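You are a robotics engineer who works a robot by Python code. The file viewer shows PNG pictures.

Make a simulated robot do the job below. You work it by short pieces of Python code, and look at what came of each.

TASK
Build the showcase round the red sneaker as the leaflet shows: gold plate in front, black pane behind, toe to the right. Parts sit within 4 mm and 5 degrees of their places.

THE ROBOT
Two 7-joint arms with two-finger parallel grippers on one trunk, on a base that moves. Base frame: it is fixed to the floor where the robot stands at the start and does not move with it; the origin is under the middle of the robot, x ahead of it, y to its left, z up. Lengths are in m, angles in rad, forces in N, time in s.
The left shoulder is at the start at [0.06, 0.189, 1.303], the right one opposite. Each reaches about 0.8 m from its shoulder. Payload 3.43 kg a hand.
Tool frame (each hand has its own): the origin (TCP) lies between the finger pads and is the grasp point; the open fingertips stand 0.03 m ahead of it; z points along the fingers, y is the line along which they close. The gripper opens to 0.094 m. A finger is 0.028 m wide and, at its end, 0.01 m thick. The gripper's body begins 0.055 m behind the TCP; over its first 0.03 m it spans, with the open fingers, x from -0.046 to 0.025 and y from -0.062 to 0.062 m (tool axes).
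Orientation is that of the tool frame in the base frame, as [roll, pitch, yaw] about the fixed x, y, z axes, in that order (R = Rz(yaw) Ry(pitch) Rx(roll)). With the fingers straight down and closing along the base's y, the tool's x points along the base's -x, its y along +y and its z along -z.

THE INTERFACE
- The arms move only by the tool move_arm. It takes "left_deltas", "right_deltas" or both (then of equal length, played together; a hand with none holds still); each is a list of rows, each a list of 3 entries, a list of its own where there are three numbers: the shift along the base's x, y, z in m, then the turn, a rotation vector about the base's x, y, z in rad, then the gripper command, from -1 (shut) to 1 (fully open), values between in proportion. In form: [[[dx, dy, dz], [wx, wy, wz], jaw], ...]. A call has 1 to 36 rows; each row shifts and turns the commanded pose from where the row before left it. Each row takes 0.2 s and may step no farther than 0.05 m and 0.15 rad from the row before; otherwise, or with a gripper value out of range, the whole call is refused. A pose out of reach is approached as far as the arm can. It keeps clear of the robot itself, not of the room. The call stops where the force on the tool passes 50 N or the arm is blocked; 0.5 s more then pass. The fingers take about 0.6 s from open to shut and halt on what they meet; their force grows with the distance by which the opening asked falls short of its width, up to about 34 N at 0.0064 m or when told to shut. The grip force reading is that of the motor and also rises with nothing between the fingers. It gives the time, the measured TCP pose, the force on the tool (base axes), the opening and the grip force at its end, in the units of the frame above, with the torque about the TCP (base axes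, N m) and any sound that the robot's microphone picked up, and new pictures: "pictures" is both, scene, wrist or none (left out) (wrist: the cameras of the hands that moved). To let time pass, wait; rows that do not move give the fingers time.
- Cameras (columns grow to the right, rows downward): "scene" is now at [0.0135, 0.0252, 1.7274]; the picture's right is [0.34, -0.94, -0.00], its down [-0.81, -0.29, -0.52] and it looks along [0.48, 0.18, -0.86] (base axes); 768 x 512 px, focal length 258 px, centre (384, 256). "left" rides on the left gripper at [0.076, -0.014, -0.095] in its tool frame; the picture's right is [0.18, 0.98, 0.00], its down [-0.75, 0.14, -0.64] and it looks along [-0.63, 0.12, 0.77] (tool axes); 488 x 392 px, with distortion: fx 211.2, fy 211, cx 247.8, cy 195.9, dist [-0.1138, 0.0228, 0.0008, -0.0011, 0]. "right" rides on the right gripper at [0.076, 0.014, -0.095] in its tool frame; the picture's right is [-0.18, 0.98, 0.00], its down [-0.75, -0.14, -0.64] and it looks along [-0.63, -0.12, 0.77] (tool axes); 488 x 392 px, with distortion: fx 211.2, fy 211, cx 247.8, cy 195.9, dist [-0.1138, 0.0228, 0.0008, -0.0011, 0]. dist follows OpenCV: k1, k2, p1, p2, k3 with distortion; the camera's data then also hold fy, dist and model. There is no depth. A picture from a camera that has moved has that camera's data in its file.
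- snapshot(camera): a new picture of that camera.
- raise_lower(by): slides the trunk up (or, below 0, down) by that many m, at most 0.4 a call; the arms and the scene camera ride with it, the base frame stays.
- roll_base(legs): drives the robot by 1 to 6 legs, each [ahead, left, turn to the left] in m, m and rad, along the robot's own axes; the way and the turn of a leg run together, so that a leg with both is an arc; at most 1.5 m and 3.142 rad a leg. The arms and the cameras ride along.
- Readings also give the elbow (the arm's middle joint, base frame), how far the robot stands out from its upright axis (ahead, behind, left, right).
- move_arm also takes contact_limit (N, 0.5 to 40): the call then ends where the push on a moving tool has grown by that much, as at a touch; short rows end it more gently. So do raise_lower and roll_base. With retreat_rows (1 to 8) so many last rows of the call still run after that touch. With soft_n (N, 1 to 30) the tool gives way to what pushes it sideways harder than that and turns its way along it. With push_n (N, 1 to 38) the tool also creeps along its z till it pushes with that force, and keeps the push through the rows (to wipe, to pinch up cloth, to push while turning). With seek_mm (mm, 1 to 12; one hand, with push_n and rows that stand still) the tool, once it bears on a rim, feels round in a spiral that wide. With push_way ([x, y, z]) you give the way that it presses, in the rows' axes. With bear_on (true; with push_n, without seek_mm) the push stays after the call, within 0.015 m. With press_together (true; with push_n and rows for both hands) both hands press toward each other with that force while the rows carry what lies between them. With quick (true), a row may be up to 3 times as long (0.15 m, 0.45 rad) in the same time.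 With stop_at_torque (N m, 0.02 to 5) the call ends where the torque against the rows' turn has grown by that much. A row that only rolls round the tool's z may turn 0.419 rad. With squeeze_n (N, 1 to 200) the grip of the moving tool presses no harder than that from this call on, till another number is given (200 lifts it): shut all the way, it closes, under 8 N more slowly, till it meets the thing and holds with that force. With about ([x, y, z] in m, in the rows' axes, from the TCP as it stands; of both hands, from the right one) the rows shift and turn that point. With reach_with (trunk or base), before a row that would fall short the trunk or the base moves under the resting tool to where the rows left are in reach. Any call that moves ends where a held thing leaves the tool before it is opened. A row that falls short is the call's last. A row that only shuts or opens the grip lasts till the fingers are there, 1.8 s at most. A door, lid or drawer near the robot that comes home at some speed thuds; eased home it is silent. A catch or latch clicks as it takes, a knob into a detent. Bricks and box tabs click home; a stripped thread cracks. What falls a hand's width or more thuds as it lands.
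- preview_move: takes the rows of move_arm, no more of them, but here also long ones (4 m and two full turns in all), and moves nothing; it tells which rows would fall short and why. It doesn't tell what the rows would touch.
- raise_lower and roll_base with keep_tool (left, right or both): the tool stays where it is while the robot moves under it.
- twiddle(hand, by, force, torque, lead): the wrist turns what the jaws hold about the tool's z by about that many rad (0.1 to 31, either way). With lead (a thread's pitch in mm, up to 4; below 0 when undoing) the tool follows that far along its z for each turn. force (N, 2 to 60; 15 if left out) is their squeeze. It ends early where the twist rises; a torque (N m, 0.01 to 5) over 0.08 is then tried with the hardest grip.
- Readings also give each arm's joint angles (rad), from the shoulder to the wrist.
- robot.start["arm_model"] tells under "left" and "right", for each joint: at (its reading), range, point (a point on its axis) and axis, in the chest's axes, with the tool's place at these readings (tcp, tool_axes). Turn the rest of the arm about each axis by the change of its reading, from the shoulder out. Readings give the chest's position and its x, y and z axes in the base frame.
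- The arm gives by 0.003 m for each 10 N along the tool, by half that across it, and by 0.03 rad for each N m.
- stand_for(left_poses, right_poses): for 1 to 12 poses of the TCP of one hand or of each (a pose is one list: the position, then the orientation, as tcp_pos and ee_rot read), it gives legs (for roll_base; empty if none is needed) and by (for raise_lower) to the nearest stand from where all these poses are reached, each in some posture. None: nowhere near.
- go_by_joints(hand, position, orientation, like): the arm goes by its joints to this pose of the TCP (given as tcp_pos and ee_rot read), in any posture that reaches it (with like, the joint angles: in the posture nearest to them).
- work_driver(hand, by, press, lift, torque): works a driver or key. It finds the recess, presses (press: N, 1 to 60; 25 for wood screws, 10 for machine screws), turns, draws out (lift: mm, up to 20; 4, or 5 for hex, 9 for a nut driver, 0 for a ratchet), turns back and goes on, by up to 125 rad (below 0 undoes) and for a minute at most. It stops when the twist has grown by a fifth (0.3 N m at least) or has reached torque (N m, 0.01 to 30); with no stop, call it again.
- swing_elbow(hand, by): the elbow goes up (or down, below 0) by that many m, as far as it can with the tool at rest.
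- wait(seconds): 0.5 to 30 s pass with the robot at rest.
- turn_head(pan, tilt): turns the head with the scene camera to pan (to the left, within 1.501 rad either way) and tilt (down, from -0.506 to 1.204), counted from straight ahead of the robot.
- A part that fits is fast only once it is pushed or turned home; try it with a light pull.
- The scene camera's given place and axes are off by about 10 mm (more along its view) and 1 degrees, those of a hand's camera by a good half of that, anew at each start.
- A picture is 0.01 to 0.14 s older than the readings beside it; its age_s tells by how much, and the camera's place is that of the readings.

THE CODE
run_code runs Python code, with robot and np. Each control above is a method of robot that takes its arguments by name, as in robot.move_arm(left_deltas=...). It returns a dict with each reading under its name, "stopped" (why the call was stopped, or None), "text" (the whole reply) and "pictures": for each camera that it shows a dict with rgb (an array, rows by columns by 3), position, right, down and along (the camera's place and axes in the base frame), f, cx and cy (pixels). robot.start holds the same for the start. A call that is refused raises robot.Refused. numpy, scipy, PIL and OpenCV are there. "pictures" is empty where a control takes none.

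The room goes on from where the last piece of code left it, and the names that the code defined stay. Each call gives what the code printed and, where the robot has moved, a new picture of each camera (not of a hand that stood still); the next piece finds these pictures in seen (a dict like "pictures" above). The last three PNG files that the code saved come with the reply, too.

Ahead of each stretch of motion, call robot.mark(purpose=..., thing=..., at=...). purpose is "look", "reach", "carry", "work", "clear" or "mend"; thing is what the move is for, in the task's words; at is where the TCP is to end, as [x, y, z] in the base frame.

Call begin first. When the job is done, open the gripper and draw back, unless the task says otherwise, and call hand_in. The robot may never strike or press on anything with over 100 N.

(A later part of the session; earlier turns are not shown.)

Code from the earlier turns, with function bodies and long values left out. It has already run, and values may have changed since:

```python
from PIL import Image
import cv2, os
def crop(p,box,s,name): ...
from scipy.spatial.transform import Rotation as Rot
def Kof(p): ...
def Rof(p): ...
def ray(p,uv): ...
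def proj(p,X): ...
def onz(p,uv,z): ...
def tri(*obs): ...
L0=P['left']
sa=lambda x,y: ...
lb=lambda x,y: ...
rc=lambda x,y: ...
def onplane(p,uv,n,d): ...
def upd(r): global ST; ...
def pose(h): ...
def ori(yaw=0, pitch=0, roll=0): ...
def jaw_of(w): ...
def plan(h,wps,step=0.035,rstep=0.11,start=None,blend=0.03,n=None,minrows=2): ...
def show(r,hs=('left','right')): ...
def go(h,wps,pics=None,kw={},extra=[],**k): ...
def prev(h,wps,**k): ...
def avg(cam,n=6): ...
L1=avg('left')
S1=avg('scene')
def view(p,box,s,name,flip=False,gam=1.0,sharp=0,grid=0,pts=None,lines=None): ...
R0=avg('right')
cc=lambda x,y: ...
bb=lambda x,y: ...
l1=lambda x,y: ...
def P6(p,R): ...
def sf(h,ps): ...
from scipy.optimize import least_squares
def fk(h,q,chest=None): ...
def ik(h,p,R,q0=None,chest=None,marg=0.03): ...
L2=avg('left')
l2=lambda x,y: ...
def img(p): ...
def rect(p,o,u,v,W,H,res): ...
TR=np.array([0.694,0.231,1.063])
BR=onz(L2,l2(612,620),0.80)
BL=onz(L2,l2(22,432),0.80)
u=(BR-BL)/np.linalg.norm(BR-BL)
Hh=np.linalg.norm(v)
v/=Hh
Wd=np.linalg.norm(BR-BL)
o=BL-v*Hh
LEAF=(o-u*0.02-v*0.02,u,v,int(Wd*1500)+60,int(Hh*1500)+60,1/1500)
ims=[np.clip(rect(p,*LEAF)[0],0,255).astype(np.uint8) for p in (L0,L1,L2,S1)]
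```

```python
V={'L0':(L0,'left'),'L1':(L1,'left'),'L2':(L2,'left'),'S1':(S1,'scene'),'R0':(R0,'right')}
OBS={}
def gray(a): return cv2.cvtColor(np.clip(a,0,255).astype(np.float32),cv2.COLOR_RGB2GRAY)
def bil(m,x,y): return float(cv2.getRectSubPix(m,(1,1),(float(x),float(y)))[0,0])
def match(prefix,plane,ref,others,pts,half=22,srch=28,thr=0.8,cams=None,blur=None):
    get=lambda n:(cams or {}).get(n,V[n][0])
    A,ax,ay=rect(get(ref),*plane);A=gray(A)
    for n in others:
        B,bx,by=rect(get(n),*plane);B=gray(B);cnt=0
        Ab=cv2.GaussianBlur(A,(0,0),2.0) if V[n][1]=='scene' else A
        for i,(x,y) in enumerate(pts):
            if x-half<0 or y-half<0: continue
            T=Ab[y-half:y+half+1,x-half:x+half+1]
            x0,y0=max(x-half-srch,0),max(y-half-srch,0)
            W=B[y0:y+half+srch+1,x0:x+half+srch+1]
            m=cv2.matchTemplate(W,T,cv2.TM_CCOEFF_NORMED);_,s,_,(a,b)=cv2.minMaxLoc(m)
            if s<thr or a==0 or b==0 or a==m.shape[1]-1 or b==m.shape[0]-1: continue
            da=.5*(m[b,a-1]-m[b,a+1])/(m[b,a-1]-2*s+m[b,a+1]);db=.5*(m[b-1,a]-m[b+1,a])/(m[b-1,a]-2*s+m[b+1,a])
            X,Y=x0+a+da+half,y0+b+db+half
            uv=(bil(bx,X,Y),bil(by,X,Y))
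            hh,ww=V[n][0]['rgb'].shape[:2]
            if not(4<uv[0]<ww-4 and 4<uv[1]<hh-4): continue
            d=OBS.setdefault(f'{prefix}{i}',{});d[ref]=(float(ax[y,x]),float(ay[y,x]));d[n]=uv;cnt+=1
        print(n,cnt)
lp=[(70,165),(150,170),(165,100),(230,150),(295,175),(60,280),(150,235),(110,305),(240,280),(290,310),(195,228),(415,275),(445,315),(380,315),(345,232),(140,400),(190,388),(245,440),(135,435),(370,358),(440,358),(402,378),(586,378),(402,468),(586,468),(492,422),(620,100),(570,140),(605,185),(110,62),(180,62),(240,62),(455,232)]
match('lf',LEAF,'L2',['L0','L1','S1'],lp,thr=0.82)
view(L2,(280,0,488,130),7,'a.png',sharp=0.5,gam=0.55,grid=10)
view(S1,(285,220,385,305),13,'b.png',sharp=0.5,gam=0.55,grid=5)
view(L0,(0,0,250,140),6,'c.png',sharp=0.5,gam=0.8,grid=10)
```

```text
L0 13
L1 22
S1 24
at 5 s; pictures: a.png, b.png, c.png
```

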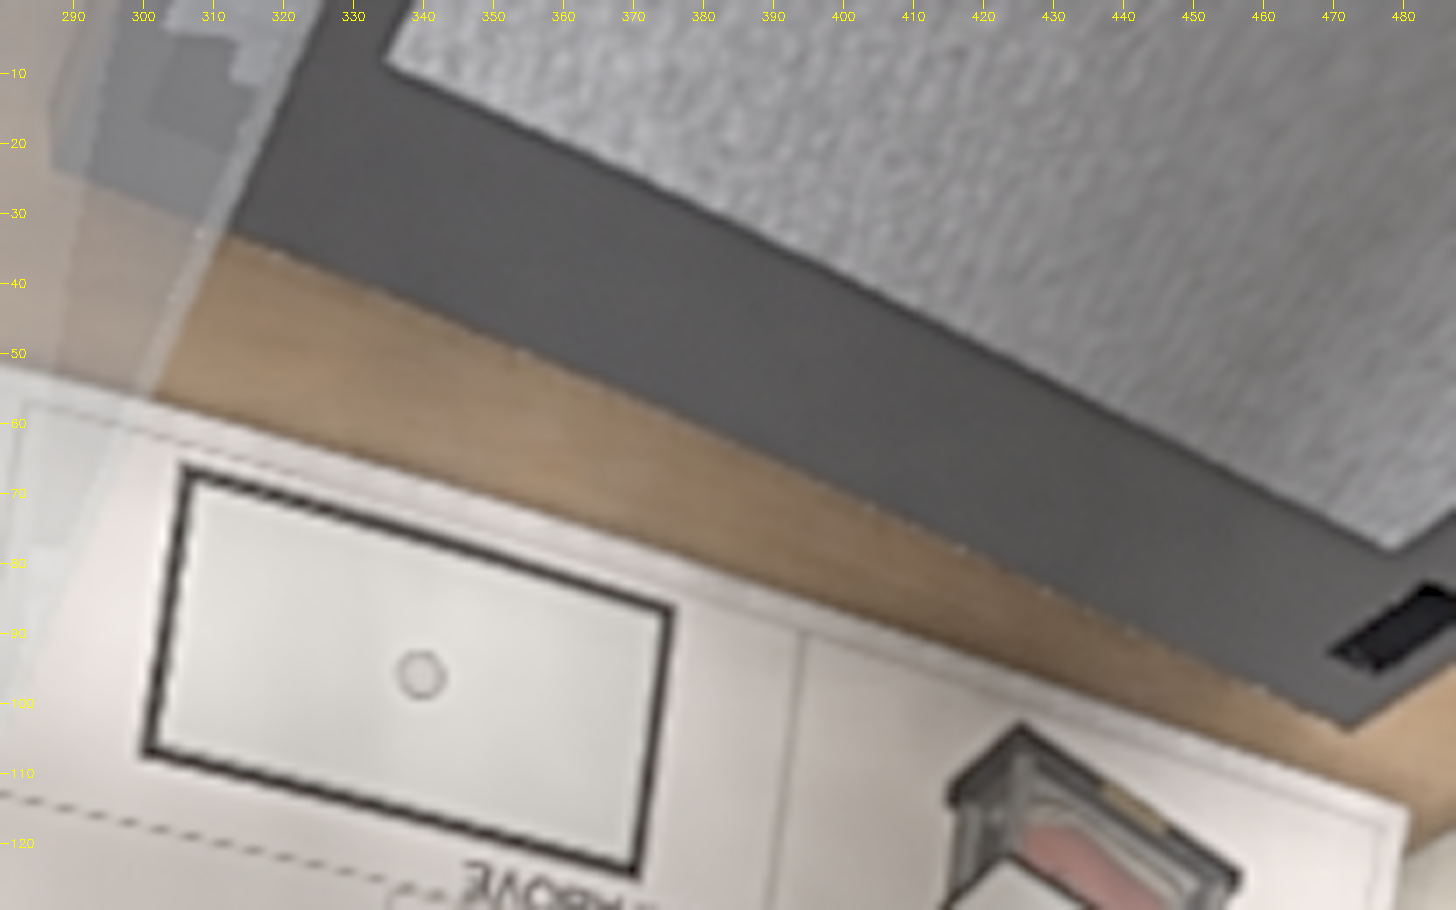

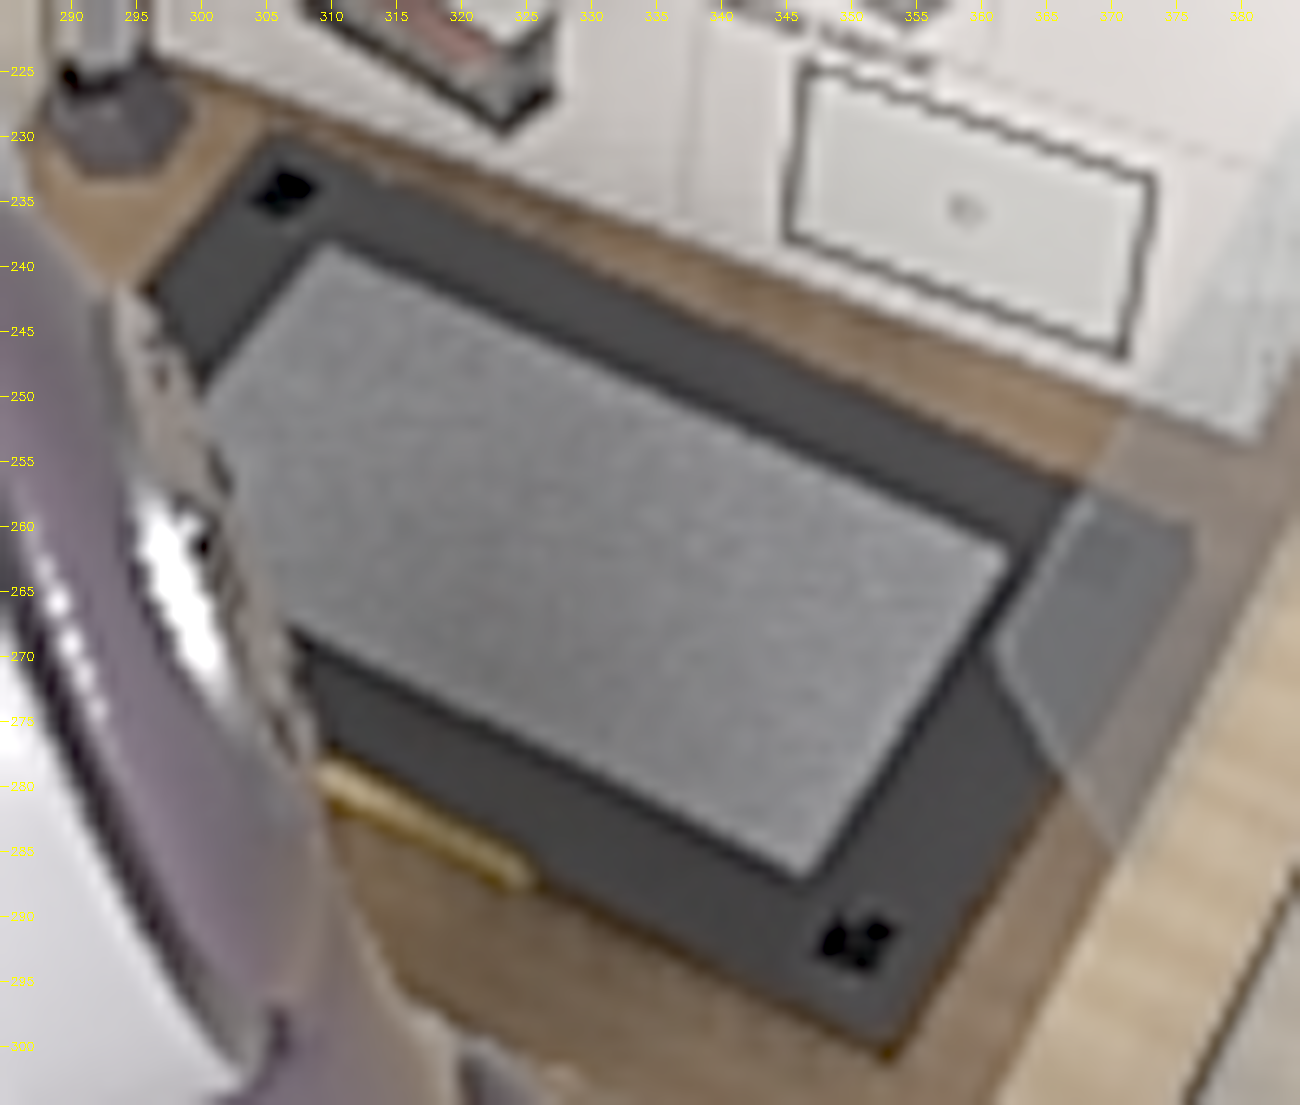

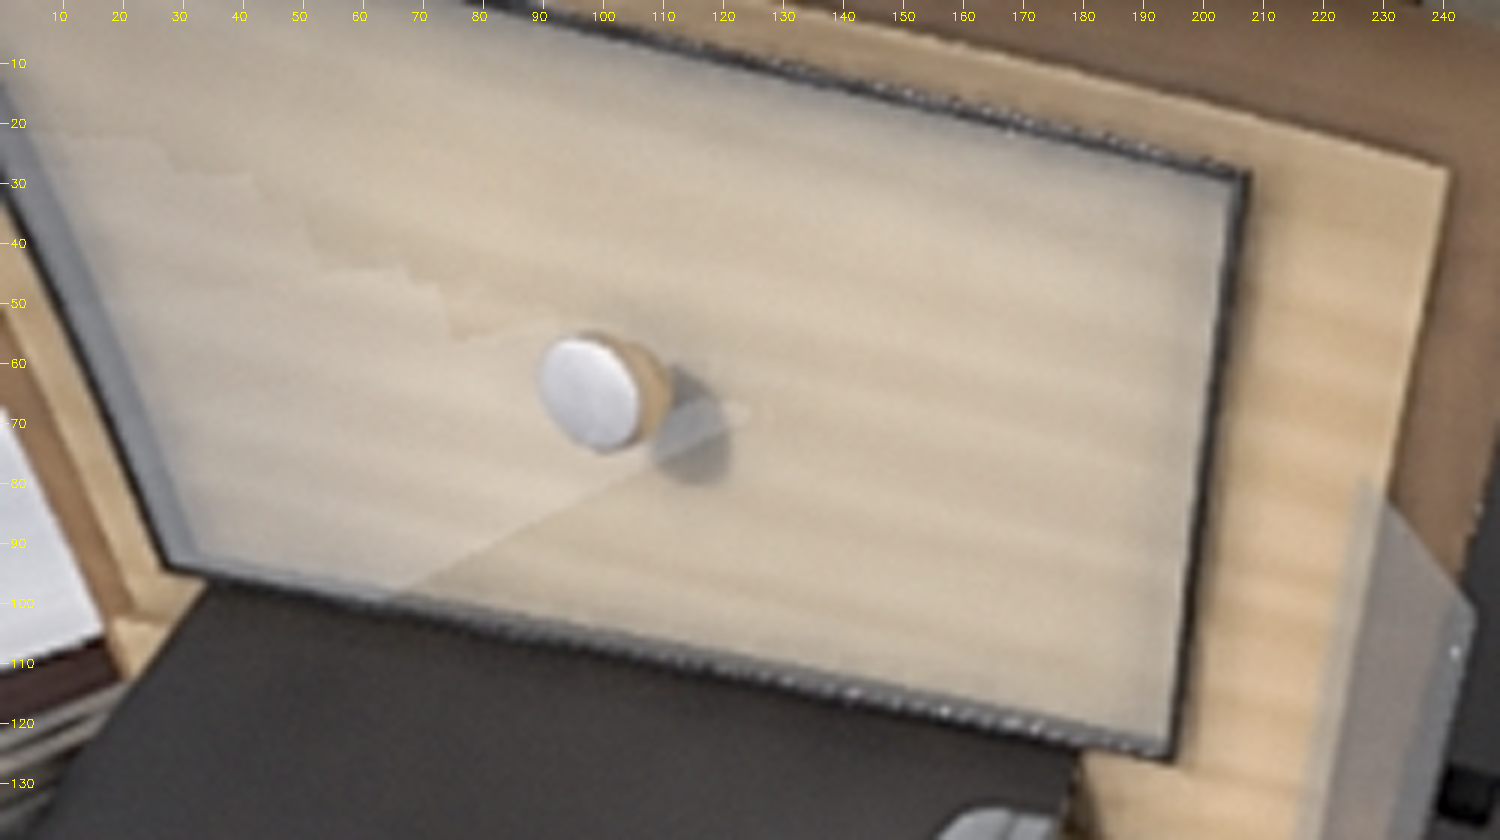

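```python
def ob(name,**kv): OBS.setdefault(name,{}).update(kv)
def Z(box0,s): return lambda x,y:(box0[0]+(x+.5)/s-.5,box0[1]+(y+.5)/s-.5)
a=Z((280,0),7);b=Z((285,220),13);c=Z((0,0),6);d=Z((225,25),7)
ob('matFR',L2=a(383,64),S1=b(1013,548),L0=d(228,746))
ob('matFL',L2=a(1394,553),S1=b(327,238),L0=d(970,983))
ob('matNR',S1=b(805,882),L0=d(386,305))
ob('sockFL',S1=b(283,192),L0=d(1008,1026),L2=a(1398,628))
ob('sockNR',S1=b(855,941),L0=d(313,221))
ob('sockFR',S1=b(1098,556),L0=d(138,752),L2=a(203,85))
ob('plFL',S1=b(272,125),L0=d(1017,1089),L2=a(1349,732))
ob('plFR',S1=b(1192,525),L2=a(52,166))
ob('knob',S1=sa(684,711),L0=c(588,394))
ob('lidNL',S1=sa(426,737),L0=c(1252,172))
ob('lidFL',S1=cc(515,893),L0=c(1174,763))
ob('lidFR',S1=sa(936,704),L0=c(163,572),R0=rc(384,514))
ob('lidNR',S1=sa(873,928),R0=rc(480,20))
ob('trayNL',S1=sa(357,731),L0=c(1449,168))
ob('trayFL',S1=cc(650,315),L0=(207,212.5),L2=(239.5,134))
ob('postA',S1=bb(742,650),R0=(410.5,198))
ob('postC',S1=bb(567,468),R0=(432,211),L0=(12.5,168.5))
ob('postD',S1=bb(605,300),L0=(24.5,189.5))
ob('fpTF',S1=cc(530,195),L0=(213,235),L2=l2(706,283))
ob('fpTN',S1=b(988,650),L0=c(1476,612))
ob('fpBN',L0=c(1362,474),S1=cc(262,1105))
ob('spL_TL',L1=(37,60.5),L2=l2(826,343))
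ob('bkTL',S1=cc(700,622),L2=(187,86.3))
ob('rail1',L1=(75,47.5),L2=(204.7,131.2),L0=(178,210.3),S1=cc(827,372))
ob('rail2',L1=(28.5,38),L2=(166.3,125),S1=cc(1037,442))
ob('rail3',L2=(113.5,116.8),R0=(474,213.7),S1=bb(300,137))
ob('rail4',L2=(74.7,111),L0=(76,192.3),R0=(445,216.5),S1=bb(560,222))
CAL={k:np.zeros(6) for k in ('left','right','scene')}
def corr(p,x,y=None):
    q=dict(p);R=Rof(p);q['position']=p['position']+R@x[:3];R2=R@Rot.from_rotvec(x[3:]).as_matrix()
    if y is not None: q['position']=q['position']+y[:3];R2=Rot.from_rotvec(y[3:]).as_matrix()@R2
    q['right'],q['down'],q['along']=R2.T;return q
def C(n): return corr(V[n][0],CAL[V[n][1]],VC.get(n))
VC={};PT={};EXTRA=[]
def fproj(p,X):
    c=(np.atleast_2d(X)-p['position'])@Rof(p);x=c[:,0]/c[:,2];y=c[:,1]/c[:,2]
    d=p.get('dist',np.zeros(5));r2=x*x+y*y;k=1+d[0]*r2+d[1]*r2*r2
    return np.c_[p['f']*(x*k+2*d[2]*x*y+d[3]*(r2+2*x*x))+p['cx'],p.get('fy',p['f'])*(y*k+d[2]*(r2+2*y*y)+2*d[3]*x*y)+p['cy']]
def BA(verbose=True):
    names=[n for n in OBS if len(OBS[n])>=2];vs=list(V);cams=list(CAL)
    X0=np.array([PT[n] if n in PT else tri(*[(C(v),uv) for v,uv in OBS[n].items()])[0] for n in names])
    per={v:([i for i,n in enumerate(names) if v in OBS[n]]) for v in vs}
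    uvs={v:np.array([OBS[names[i]][v] for i in per[v]]) for v in vs}
    nv=len(vs)
    def f(x):
        cal={k:x[6*i:6*i+6] for i,k in enumerate(cams)};vc=x[18:18+6*nv].reshape(-1,6);X=x[18+6*nv:].reshape(-1,3);out=[]
        for j,v in enumerate(vs):
            if per[v]: out.append(((fproj(corr(V[v][0],cal[V[v][1]],vc[j]),X[per[v]])-uvs[v])/0.35).ravel())
        for k in cams:
            s=(0.008,0.012) if k=='scene' else (0.004,0.007)
            out.append(np.r_[cal[k][:3]/s[0],cal[k][3:]/s[1]])
        out.append((vc/np.array([4e-4]*3+[1e-3]*3)).ravel())
        for e in EXTRA: out.append(np.ravel(e(cal,dict(zip(names,X)))))
        return np.concatenate(out)
    x0=np.r_[np.concatenate([CAL[k] for k in cams]),np.concatenate([VC.get(v,np.zeros(6)) for v in vs]),X0.ravel()]
    s=least_squares(f,x0,loss='soft_l1',f_scale=2.0,x_scale=0.001,max_nfev=40)
    x=s.x;cov=np.linalg.pinv(s.jac.T@s.jac);sd=np.sqrt(np.diag(cov))
    for i,k in enumerate(cams):
        CAL[k]=x[6*i:6*i+6];print(k,'mm',np.round(CAL[k][:3]*1e3,1),'deg',np.round(np.degrees(CAL[k][3:]),2),'sd',np.round(sd[6*i:6*i+3]*1e3,1),np.round(np.degrees(sd[6*i+3:6*i+6]),2))
    for j,v in enumerate(vs): VC[v]=x[18+6*j:24+6*j]
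    for i,n in enumerate(names):
        PT[n]=x[18+6*nv+3*i:21+6*nv+3*i]
        e={v:np.round(fproj(C(v),PT[n])[0]-uv,1).tolist() for v,uv in OBS[n].items()}
        big=max(np.abs(np.array(list(e.values()))).ravel())
        if (verbose and not n.startswith(('lf','au'))) or big>1.2: print(n,PT[n],'sd',np.round(sd[18+6*nv+3*i:21+6*nv+3*i]*1e3,1),e if big>0.6 else '')
    print('rms',np.sqrt(np.mean(s.fun**2)))
BA()
```

```text
left mm [-0.7  4.6  2.1] deg [-0.35  0.69  0.12] sd [3.2 1.8 1.5] [0.31 0.14 0.14]
right mm [-0.6 -1.8  0.3] deg [-0.17 -1.    1.27] sd [3.4 2.9 3. ] [0.36 0.59 0.43]
scene mm [  6.9 -11.2  -5.1] deg [-0.45 -1.1  -0.32] sd [4.6 5.1 2.8] [0.33 0.23 0.16]
lf5 [0.6253 0.6382 0.9298] sd [3.1 4.  2.2] {'L2': [0.1, -0.3], 'L0': [-0.1, 5.4], 'L1': [-0.0, -0.2]}
lf27 [0.656  0.2979 1.0084] sd [2.3 3.4 2. ] {'L2': [-0.4, -0.2], 'L0': [7.8, 1.7], 'L1': [-0.2, -0.2], 'S1': [0.1, 0.1]}
matFR [0.4622 0.2965 0.8331] sd [3.  3.6 4.4] 
matFL [0.4911 0.5528 0.833 ] sd [3.  4.3 3.2] 
matNR [0.3459 0.3137 0.8129] sd [2.9 3.7 6.5] 
sockFL [0.5072 0.5804 0.8269] sd [3.1 4.4 3.3] 
sockNR [0.3303 0.2897 0.8223] sd [2.8 3.6 5.8] 
sockFR [0.4804 0.2738 0.8072] sd [3.4 3.6 5.6] 
plFL [0.5312 0.598  0.8281] sd [3.2 4.6 3.3] 
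plFR [0.4896 0.246  0.8337] sd [ 5.1  3.8 11.1] 
knob [0.3859 0.0077 0.8435] sd [2.8 3.5 3.6] 
lidNL [0.3091 0.1833 0.8131] sd [2.8 3.4 4.7] 
lidFL [0.4817 0.1733 0.8186] sd [3.7 3.4 5.5] 
lidFR [ 0.4663 -0.1718  0.8128] sd [3.  3.6 3.4] {'S1': [0.8, 0.9], 'L0': [0.2, -0.0], 'R0': [0.2, 0.2]}
lidNR [ 0.2932 -0.1582  0.8092] sd [2.9 3.3 4.4] 
trayNL [0.2987 0.2354 0.8036] sd [2.8 3.4 5. ] 
trayFL [0.7417 0.2118 0.8023] sd [6.3 3.5 6. ] 
postA [ 0.5132 -0.1758  0.9454] sd [3.8 3.4 3.7] 
postC [ 0.5505 -0.13    0.9447] sd [3.1 3.7 2.7] {'S1': [1.2, -0.6], 'R0': [0.1, -0.2], 'L0': [0.1, -0.1]}
postD [ 0.595  -0.1262  0.9495] sd [3.  3.6 2.7] 
fpTF [0.6826 0.2389 0.9253] sd [4.8 3.4 3.7] {'S1': [0.7, 0.1], 'L0': [-0.1, -0.3], 'L2': [0.4, 0.2]}
fpTN [0.3823 0.2584 0.9344] sd [2.8 3.4 5.9] 
fpBN [0.3805 0.2238 0.8179] sd [3.  3.4 5.6] 
spL_TL [0.6282 0.1687 0.9363] sd [2.5 3.4 2.4] 
bkTL [0.5435 0.1354 0.9185] sd [3.4 3.3 3.9] 
rail1 [0.7125 0.1379 0.8364] sd [3.2 3.5 3. ] 
rail2 [0.7088 0.0581 0.8362] sd [3.3 3.5 3.1] 
rail3 [0.6279 0.0066 0.906 ] sd [4.3 4.  3.4] {'L2': [-0.1, 0.5], 'R0': [-0.2, -0.1], 'S1': [-14.9, 0.9]}
rail4 [ 0.6222 -0.0551  0.9077] sd [3.9 4.1 3.1] {'L2': [-0.7, 0.3], 'L0': [1.8, -0.6], 'R0': [-0.2, 0.9], 'S1': [-17.8, 0.4]}
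rms 3.861326735752038
at 5 s; pictures: none, as the robot has not moved
```

```python
OBS['rail2']['R0']=OBS['rail4'].pop('R0');OBS['rail1']['R0']=OBS['rail3'].pop('R0')
OBS['lf5'].pop('L0');OBS['lf27'].pop('L0')
for n in ('rail3','rail4'): PT.pop(n)
BA()
for nm,uvs in [('S1',[cc(700,622),bb(657,640)]),('L0',[(2,146),(122,167.5)]),('R0',[(420,188.5),(487,182.5)]),('L2',[l2(906,520),l2(1460,612)])]:
    for z in (0.91,0.93): print(nm,z,onz(C(nm),uvs,z).ravel())
print(onz(C('L0'),[(179.5,124.5),(34.5,96.5)],0.815),onz(C('S1'),[cc(630,925),bb(490,975)],0.815))
```

```text
left mm [-0.9 -1.5  1.9] deg [-0.53  0.3   0.31] sd [3.  1.6 1.5] [0.29 0.13 0.14]
right mm [0.4 0.  0.7] deg [ 0.02  0.26 -0.36] sd [3.2 2.4 2.6] [0.33 0.28 0.26]
scene mm [ 4.  -4.4 -2.2] deg [-0.33 -0.88  0.03] sd [4.3 4.5 2.6] [0.3  0.21 0.15]
matFR [0.46   0.2939 0.8305] sd [2.8 3.4 4.2] 
matFL [0.4919 0.5516 0.8273] sd [2.9 4.2 3.1] 
matNR [0.3426 0.3107 0.8144] sd [2.8 3.6 6.4] 
sockFL [0.5082 0.5792 0.8213] sd [3.  4.3 3.2] 
sockNR [0.327  0.2871 0.8234] sd [2.7 3.4 5.6] 
sockFR [0.4774 0.271  0.8065] sd [3.2 3.4 5.3] 
plFL [0.5323 0.5965 0.8226] sd [3.1 4.5 3.3] 
plFR [0.4873 0.2439 0.8301] sd [ 5.   3.7 11.1] 
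knob [0.3804 0.0069 0.8435] sd [2.6 3.2 3.4] 
lidNL [0.3054 0.1818 0.8133] sd [2.6 3.2 4.5] 
lidFL [0.4764 0.1707 0.8196] sd [3.5 3.2 5.3] 
lidFR [ 0.4574 -0.1681  0.8179] sd [2.6 3.  2.8] 
lidNR [ 0.2864 -0.1574  0.8094] sd [2.6 3.1 3.9] 
trayNL [0.2955 0.2336 0.8041] sd [2.7 3.3 4.8] 
trayFL [0.7368 0.2076 0.8012] sd [5.8 3.3 5.6] 
postA [ 0.4996 -0.1742  0.953 ] sd [2.7 3.1 2.7] 
postC [ 0.5383 -0.1254  0.9491] sd [2.3 3.  2.2] {'S1': [-0.4, -0.7], 'R0': [-0.1, 0.1], 'L0': [-0.1, -0.4]}
postD [ 0.587  -0.1278  0.9495] sd [2.7 3.3 2.6] 
fpTF [0.6792 0.2351 0.9221] sd [4.8 3.2 3.8] {'S1': [0.8, 0.2], 'L0': [0.1, -0.6], 'L2': [0.1, 0.5]}
fpTN [0.3778 0.256  0.9348] sd [2.7 3.2 5.8] 
fpBN [0.3763 0.2216 0.819 ] sd [2.8 3.2 5.5] 
spL_TL [0.6267 0.1657 0.9306] sd [2.4 3.2 2.1] 
bkTL [0.5407 0.1332 0.9135] sd [3.3 3.2 3.8] 
rail1 [0.7125 0.1335 0.8299] sd [3.  3.2 2.7] 
rail2 [0.7073 0.0543 0.8301] sd [3.  3.2 2.7] 
rail3 [ 0.7021 -0.0556  0.8294] sd [3.7 3.5 3.6] 
rail4 [ 0.6934 -0.1337  0.8326] sd [3.4 3.6 3.4] 
rms 0.4253515850294791
S1 0.91 [ 0.5416  0.1332  0.91    0.5199 -0.1642  0.91  ]
S1 0.93 [ 0.5288  0.1305  0.93    0.5077 -0.1597  0.93  ]
L0 0.91 [ 0.5225 -0.1694  0.91    0.5353  0.054   0.91  ]
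L0 0.93 [ 0.5082 -0.1436  0.93    0.5202  0.0658  0.93  ]
R0 0.91 [ 0.5257 -0.1245  0.91    0.533  -0.0052  0.91  ]
R0 0.93 [ 0.5067 -0.1436  0.93    0.5134 -0.034   0.93  ]
L2 0.91 [ 0.5437  0.1303  0.91    0.5301 -0.0904  0.91  ]
L2 0.93 [ 0.5279  0.1365  0.93    0.5155 -0.0645  0.93  ]
[[ 0.4788  0.1379  0.815 ]
 [ 0.4597 -0.1561  0.815 ]] [[ 0.48    0.1315  0.815 ]
 [ 0.4624 -0.1599  0.815 ]]
at 5 s; pictures: none, as the robot has not moved
```

```python
r=go('left',[([0.465,-0.165,1.035],ori(-3.6,28),None)])
L3=avg('left');R3=avg('right',4)
V['L3']=(L3,'left')
view(L3,(120,0,400,230),5,'a.png',sharp=0.6,gam=0.75,grid=10)
view(L3,(330,0,488,230),5,'b.png',sharp=0.6,gam=0.75,grid=10)
```

```text
t 8.0 stopped None
left pos [ 0.4645 -0.1668  1.0349] rot [179.74  27.79 176.41] F [-0.3, -0.1, 0.4] T [-0.02, -0.03, 0.02] w 0.0941 g 0.1 
   q [-0.846, 0.874, 0.372, 1.292, 2.183, -0.419, -1.503] elb [0.2472, -0.0231, 1.4188]
at 8 s; pictures: scene, left, a.png, b.png
```

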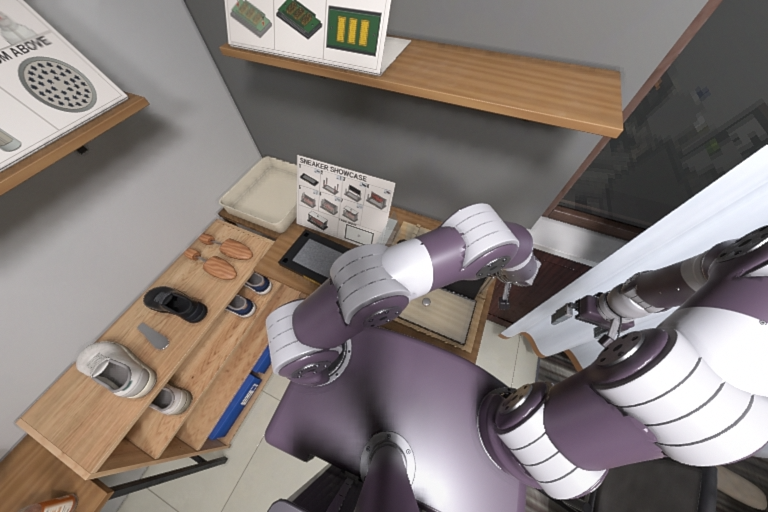

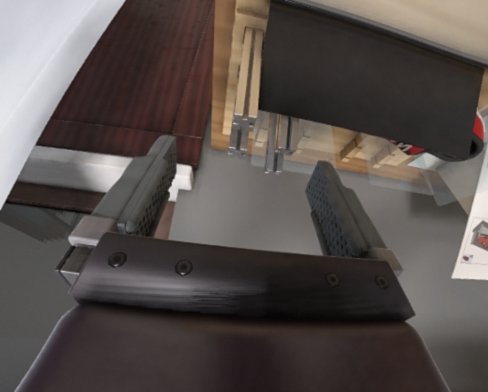

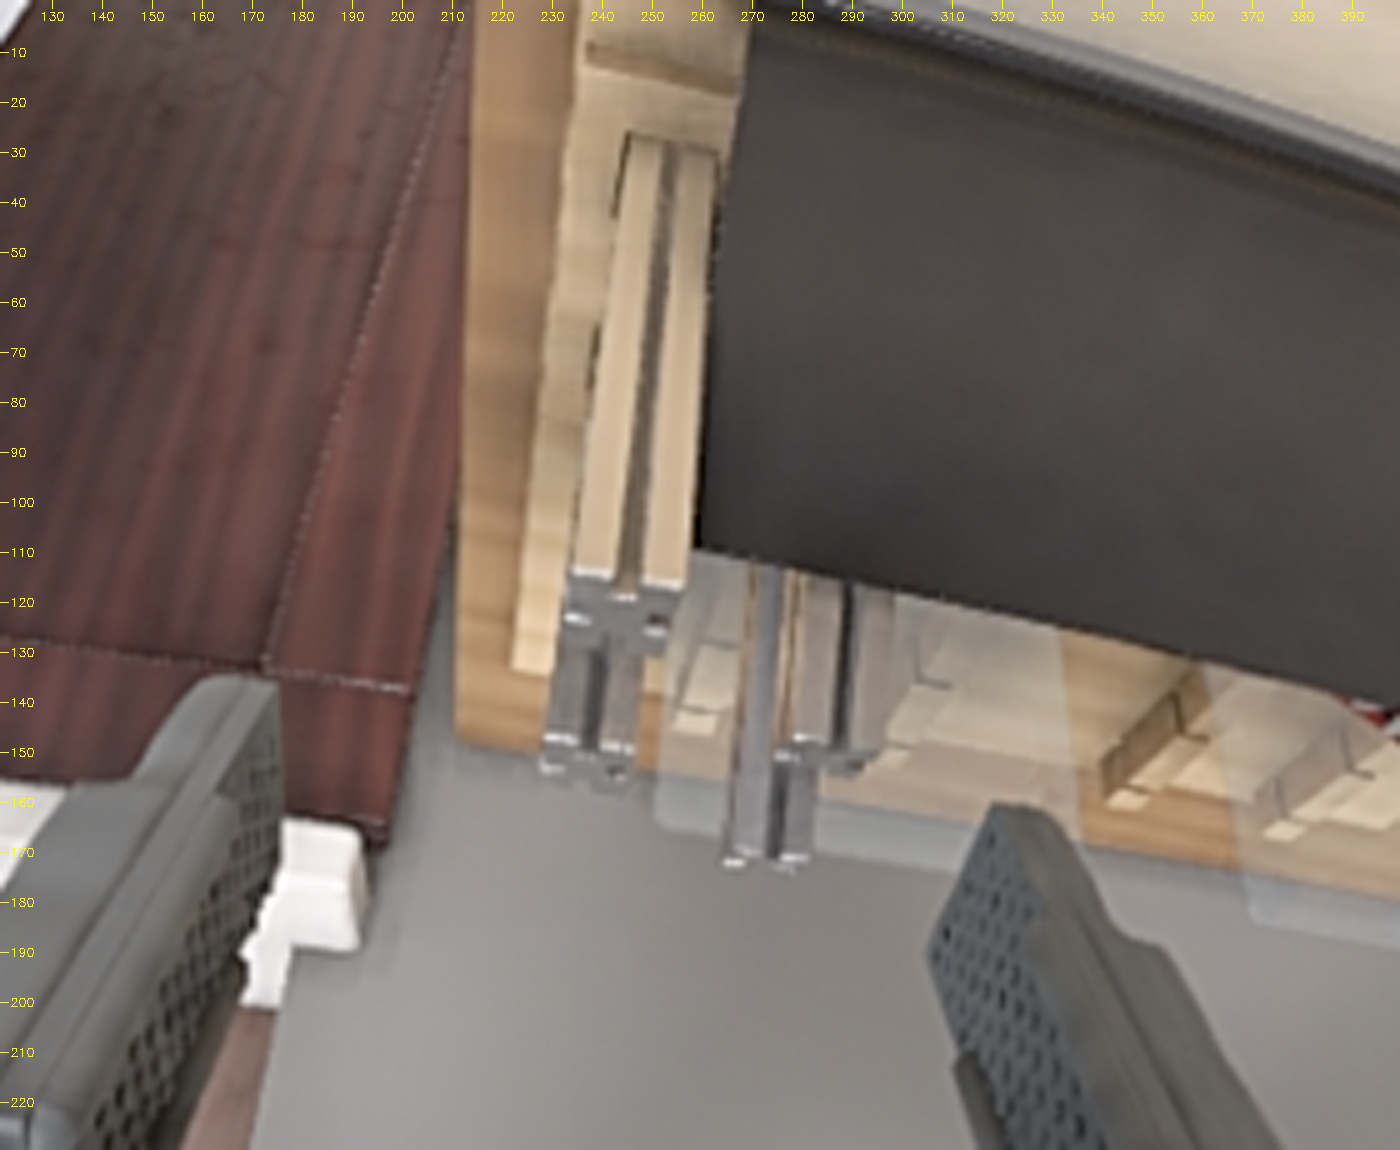

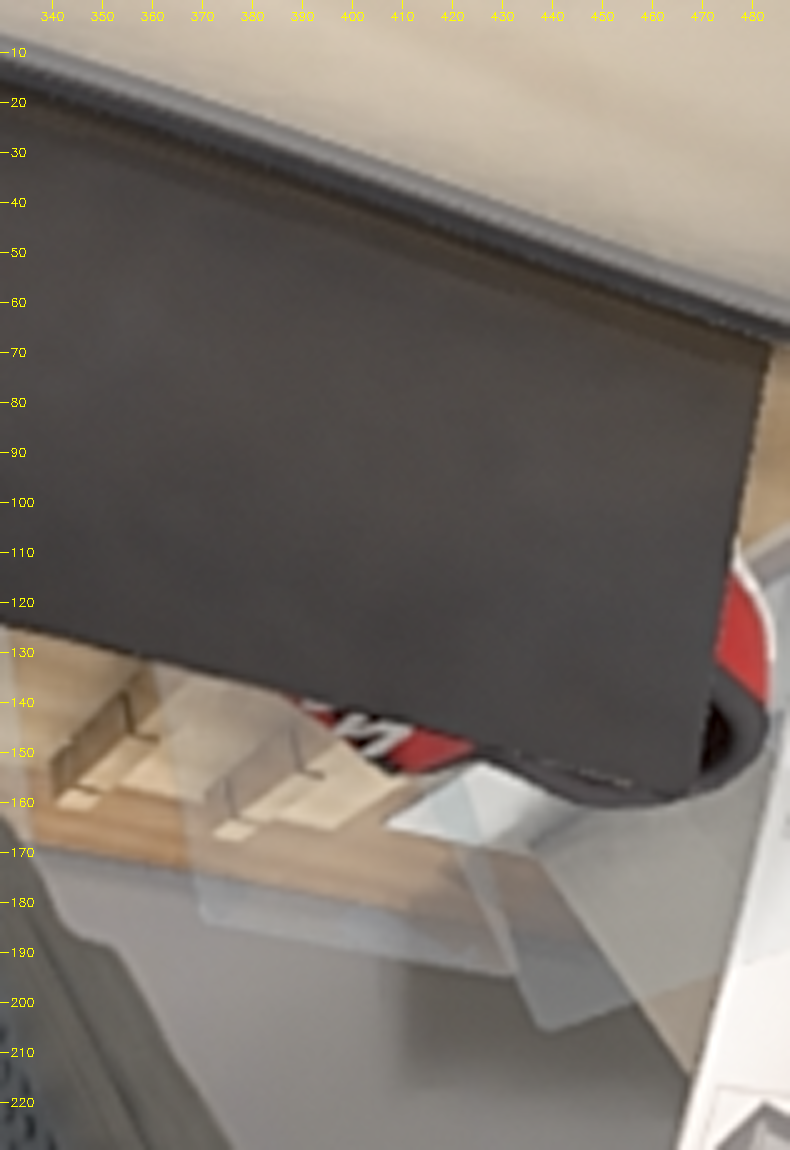

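```python
def toolcam(h,x=None):
    p={'left':L0,'right':R0}[h];pos=np.array(robot.start[h+'_tcp_pos']);R=Rot.from_euler('xyz',robot.start[h+'_ee_rot']).as_matrix()
    q=dict(p);q['position']=R.T@(p['position']-pos)
    for k in ('right','down','along'): q[k]=R.T@p[k]
    return corr(q,CAL[h] if x is None else x)
tc=toolcam('left');print(toolcam('left',np.zeros(6))['position'],tc['position'])
for uv,y in [((175,136.5),-.047),((176,166),-.047),((318,160),.047),((305,190.5),.047),((169,191),-.047),((311,211),.047)]:
    print(uv,onplane(tc,uv,[0,1,0],y))
view(L1,(60,120,200,290),8,'a.png',sharp=0.5,gam=0.55,grid=10)
view(L1,(280,140,420,310),8,'b.png',sharp=0.5,gam=0.55,grid=10)
view(L3,(220,100,310,185),14,'c.png',sharp=0.5,gam=1.0,grid=5)
```

```text
[ 0.0767 -0.0143 -0.0949] [ 0.0765 -0.0152 -0.0925]
(175, 136.5) [ 0.0167 -0.047   0.0237]
(176, 166) [-0.0046 -0.047   0.0241]
(318, 160) [0.0124 0.047  0.0318]
(305, 190.5) [-0.0143  0.047   0.0307]
(169, 191) [-0.0112 -0.047   0.0062]
(311, 211) [-0.0152  0.047   0.0095]
at 8 s; pictures: a.png, b.png, c.png
```

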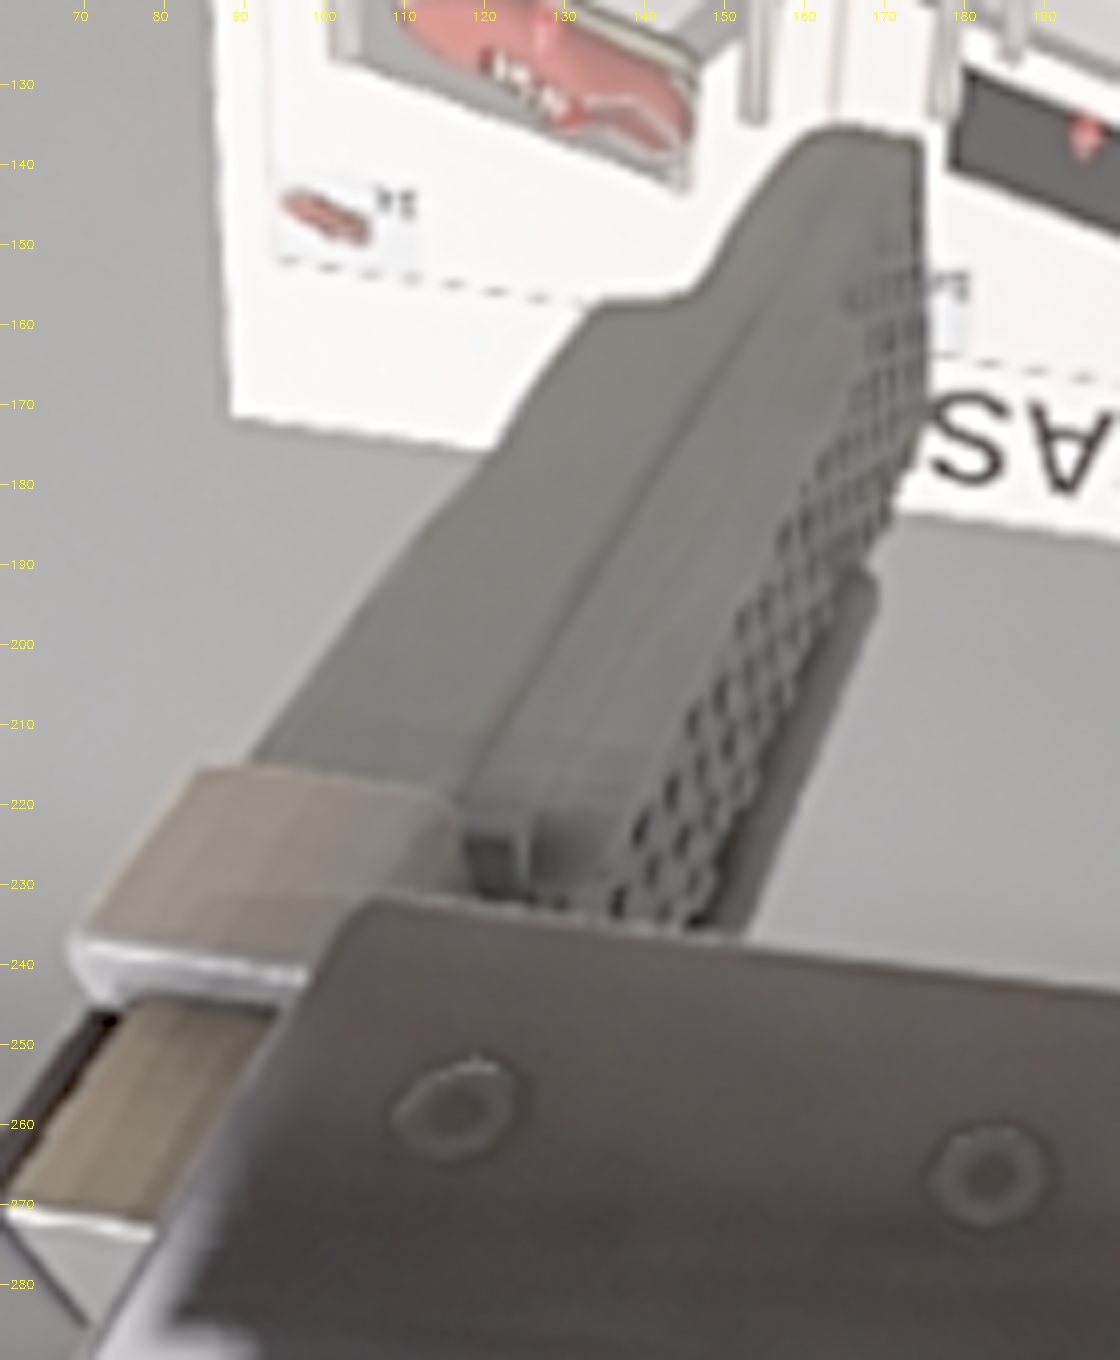

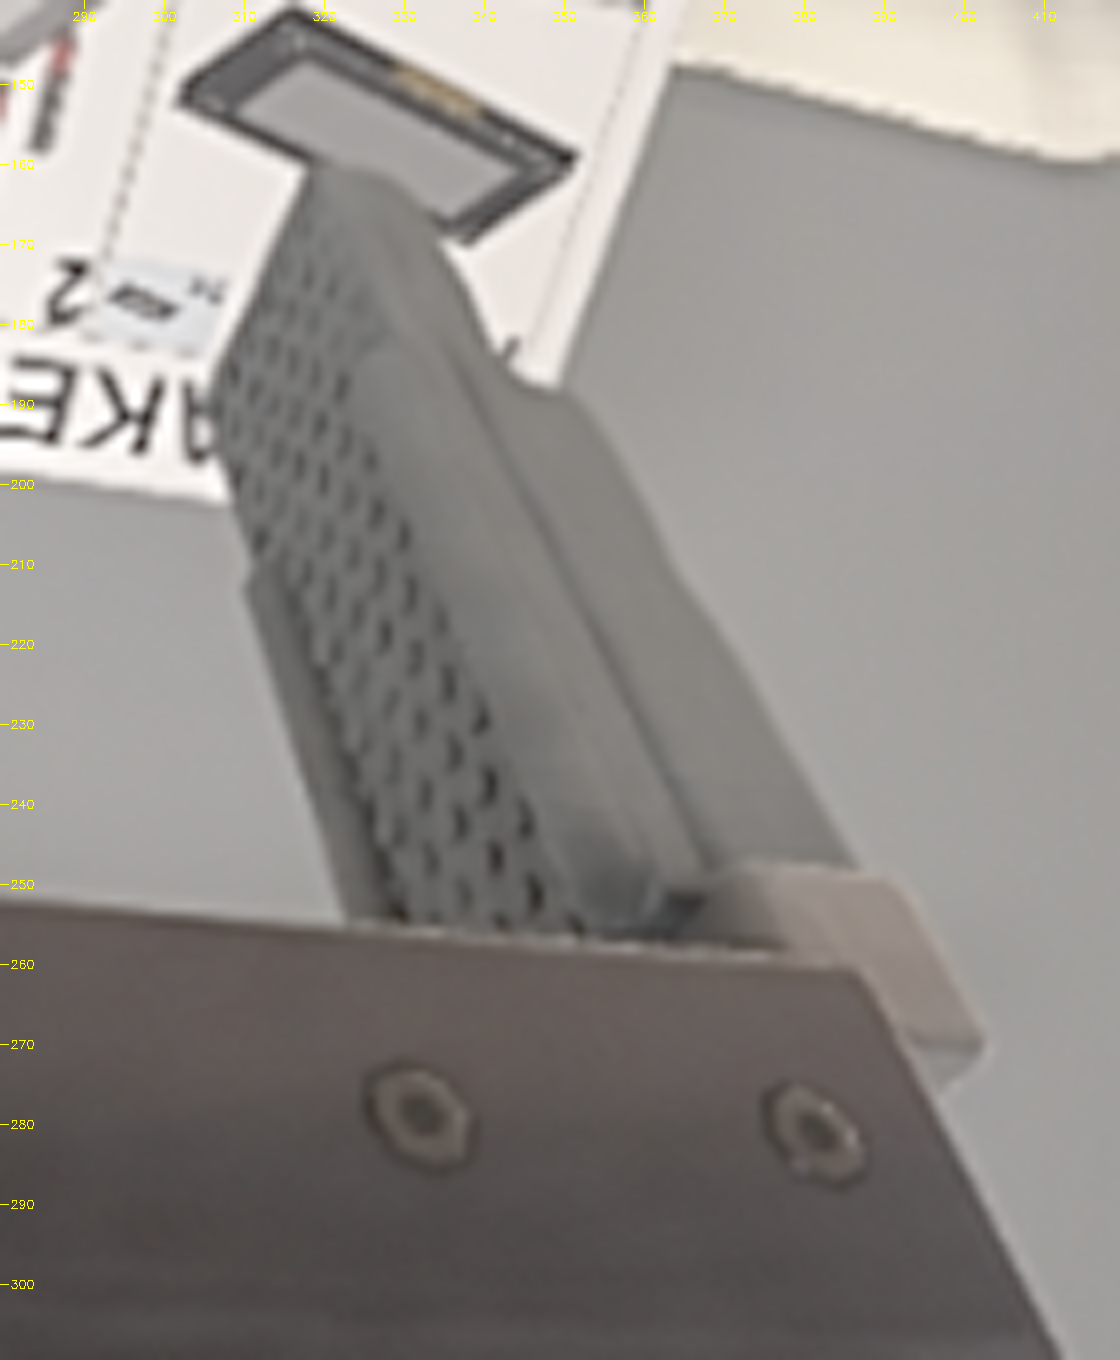

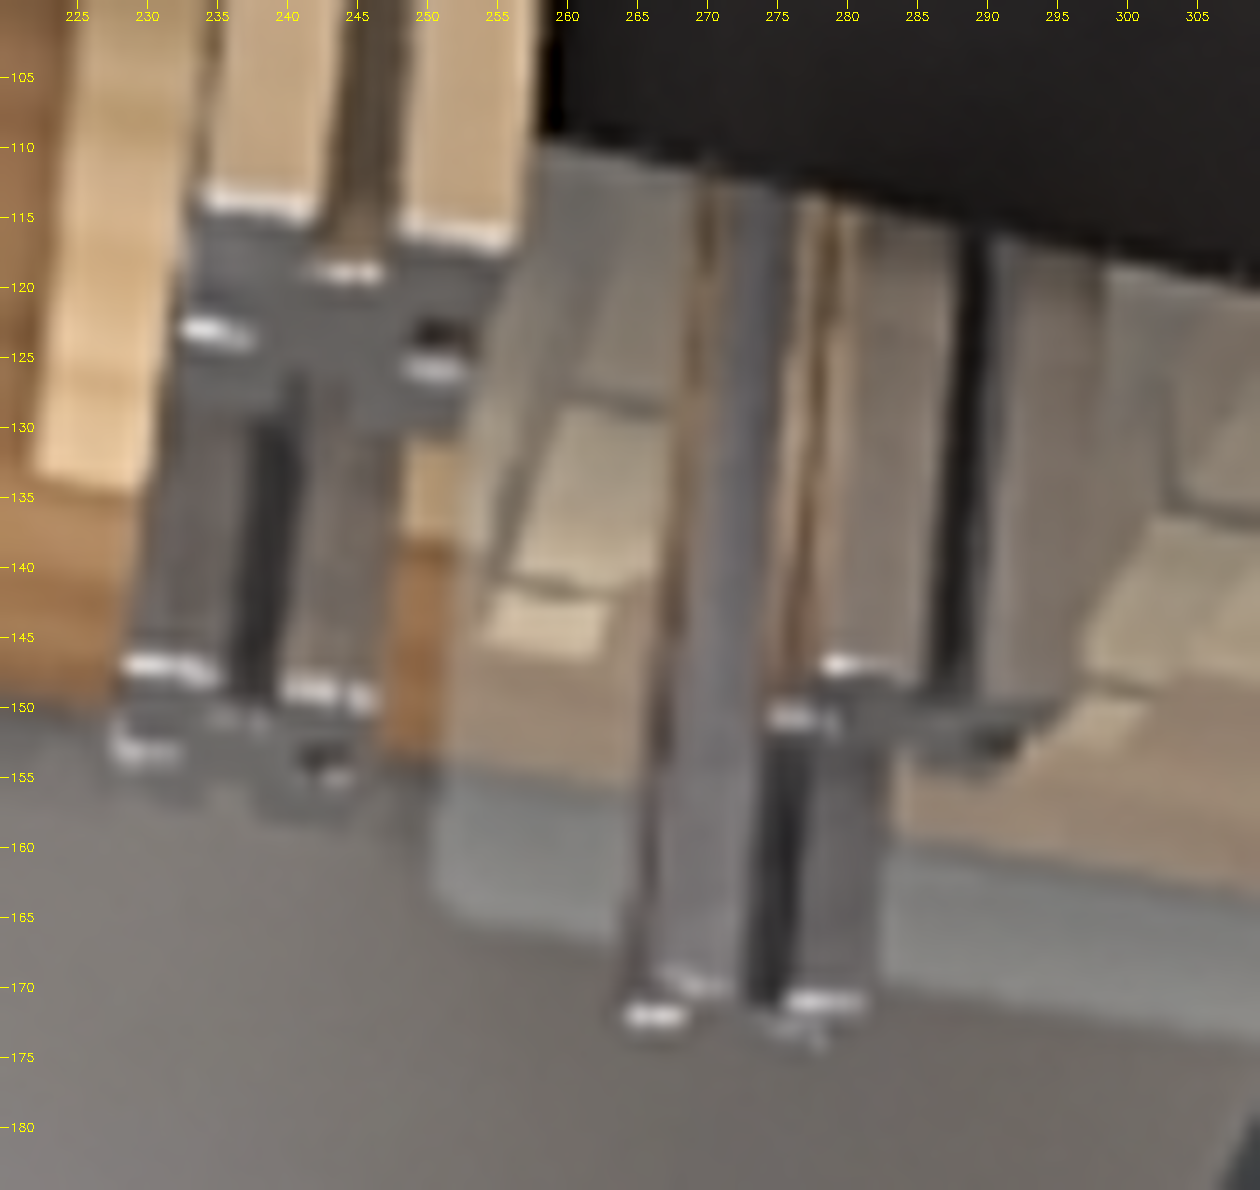

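```python
def fingerL(cal,P_):
    tc=toolcam('left',cal['left']);w=0.04705
    a=onplane(tc,(175.2,136.5),[0,1,0],-w);b=onplane(tc,(176.3,168.5),[0,1,0],-w)
    c=onplane(tc,(317.7,159.5),[0,1,0],w);d=onplane(tc,(304.8,190),[0,1,0],w)
    return np.r_[(a-c)[[0,2]]/0.0006,(b-d)[[0,2]]/0.0012,((a[2]+b[2]+c[2]+d[2])/4-0.03)/0.0012,(a[0]+b[0]+c[0]+d[0])/4/0.0008]
EXTRA[:]=[fingerL]
e=Z((220,100),14);f_=Z((120,0),5);g=Z((330,0),5)
ob('postA',L3=(243.4,121.8));ob('postB',L3=(237,152.7),S1=bb(783,483));ob('postC',L3=(285,150.7));ob('postD',L3=(273,171.8))
ob('rail4',L3=e(548,628));ob('rail3',L3=e(1110,722));ob('rail2',L3=g(78,798));ob('rail1',L3=g(234,830))
ob('bkTL',L3=g(694,795));ob('fpTF',L3=g(543,1034));ob('spL_TL',L3=g(512,975));ob('trayFL',L3=g(335,830))
ob('trayFR',L3=f_(512,670),S1=bb(800,312),L0=(56,186))
ob('spL_TR',L3=g(198,920),L2=(124.5,132));ob('spR_TR',L3=e(435,910),L2=(0,0));OBS['spR_TR'].pop('L2')
ob('spR_TL',L2=(85.5,125.5),L0=(87.5,201))
ob('holeA1',L3=f_(626,131),R0=(364.5,147));ob('blockNR',L3=f_(585,67),R0=(359,140))
BA()
print(fingerL(CAL,None))
```

```text
left mm [ 0.5 -1.9  2.8] deg [-0.77  0.26  0.28] sd [0.3 0.9 0.8] [0.24 0.1  0.07]
right mm [ 1.6 -0.1  0.7] deg [-0.05  0.15 -0.21] sd [1.6 1.6 2. ] [0.29 0.19 0.21]
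scene mm [ 1.6 -3.7 -2. ] deg [-0.19 -0.78  0.03] sd [3.1 4.2 1.5] [0.27 0.18 0.11]
matFR [0.4619 0.2951 0.8302] sd [2.  1.1 3.8] 
matFL [0.4942 0.5534 0.8266] sd [2.  2.4 2.6] 
matNR [0.3445 0.3119 0.814 ] sd [1.9 1.4 6.1] 
sockFL [0.5105 0.581  0.8206] sd [2.2 2.6 2.7] 
sockNR [0.3289 0.2884 0.823 ] sd [1.7 1.  5.3] 
sockFR [0.4793 0.2722 0.8063] sd [2.4 1.1 5. ] 
plFL [0.5347 0.5984 0.8221] sd [2.3 2.8 2.8] 
plFR [0.4888 0.245  0.8308] sd [ 4.7  1.8 11. ] 
knob [0.382  0.0081 0.8432] sd [1.6 1.4 2.7] 
lidNL [0.3073 0.1831 0.8127] sd [1.6 0.8 3.9] 
lidFL [0.4781 0.172  0.8198] sd [2.7 0.9 4.9] 
lidFR [ 0.459  -0.1671  0.8176] sd [1.6 0.9 1.4] 
lidNR [ 0.2876 -0.1562  0.8094] sd [1.7 1.2 2.7] 
trayNL [0.2974 0.2349 0.8034] sd [1.7 0.7 4.2] 
trayFL [0.7339 0.2086 0.8072] sd [2.1 0.9 1.8] 
postA [ 0.5014 -0.1726  0.9519] sd [1.6 0.5 1.3] 
postC [ 0.5399 -0.1246  0.9493] sd [1.3 0.6 1. ] {'S1': [-0.3, -0.7], 'R0': [-0.0, 0.4], 'L0': [-0.1, -0.3], 'L3': [0.0, -0.2]}
postD [ 0.5885 -0.1271  0.9498] sd [1.4 0.6 1.1] 
fpTF [0.6784 0.236  0.9261] sd [1.6 0.7 1.6] {'S1': [0.6, 0.1], 'L0': [-0.1, -0.1], 'L2': [0.1, 1.3], 'L3': [0.2, -1.0]}
fpTN [0.3788 0.2572 0.9355] sd [2.  0.7 5.6] 
fpBN [0.3781 0.2229 0.819 ] sd [2.  0.7 5.1] 
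spL_TL [0.6294 0.1662 0.93  ] sd [1.3 0.7 1.2] 
bkTL [0.5387 0.1356 0.9174] sd [1.3 0.6 1.1] 
rail1 [0.7154 0.1343 0.8298] sd [1.7 0.8 1.5] 
rail2 [0.7101 0.0549 0.8298] sd [1.7 0.8 1.4] 
rail3 [ 0.701  -0.0525  0.8326] sd [1.9 0.9 1.6] 
rail4 [ 0.6973 -0.1347  0.8315] sd [1.9 0.9 1.6] 
postB [ 0.5476 -0.1751  0.9546] sd [3.  0.6 2.1] 
trayFR [ 0.7082 -0.2101  0.808 ] sd [2.3 1.  1.9] 
spL_TR [0.6223 0.0347 0.9304] sd [1.3 0.7 1.2] 
spR_TL [ 0.6109 -0.0182  0.9357] sd [6.8 5.9 5.9] 
holeA1 [ 0.4906 -0.1829  0.8192] sd [1.8 0.6 2.5] {'L3': [-0.1, 0.3], 'R0': [-0.0, -0.8]}
blockNR [ 0.4793 -0.1932  0.8158] sd [1.7 0.6 2.5] 
rms 0.5167220542715882
[-0.1407 -0.2285  1.231   1.2943  0.101   0.5827]
at 8 s; pictures: none, as the robot has not moved
```

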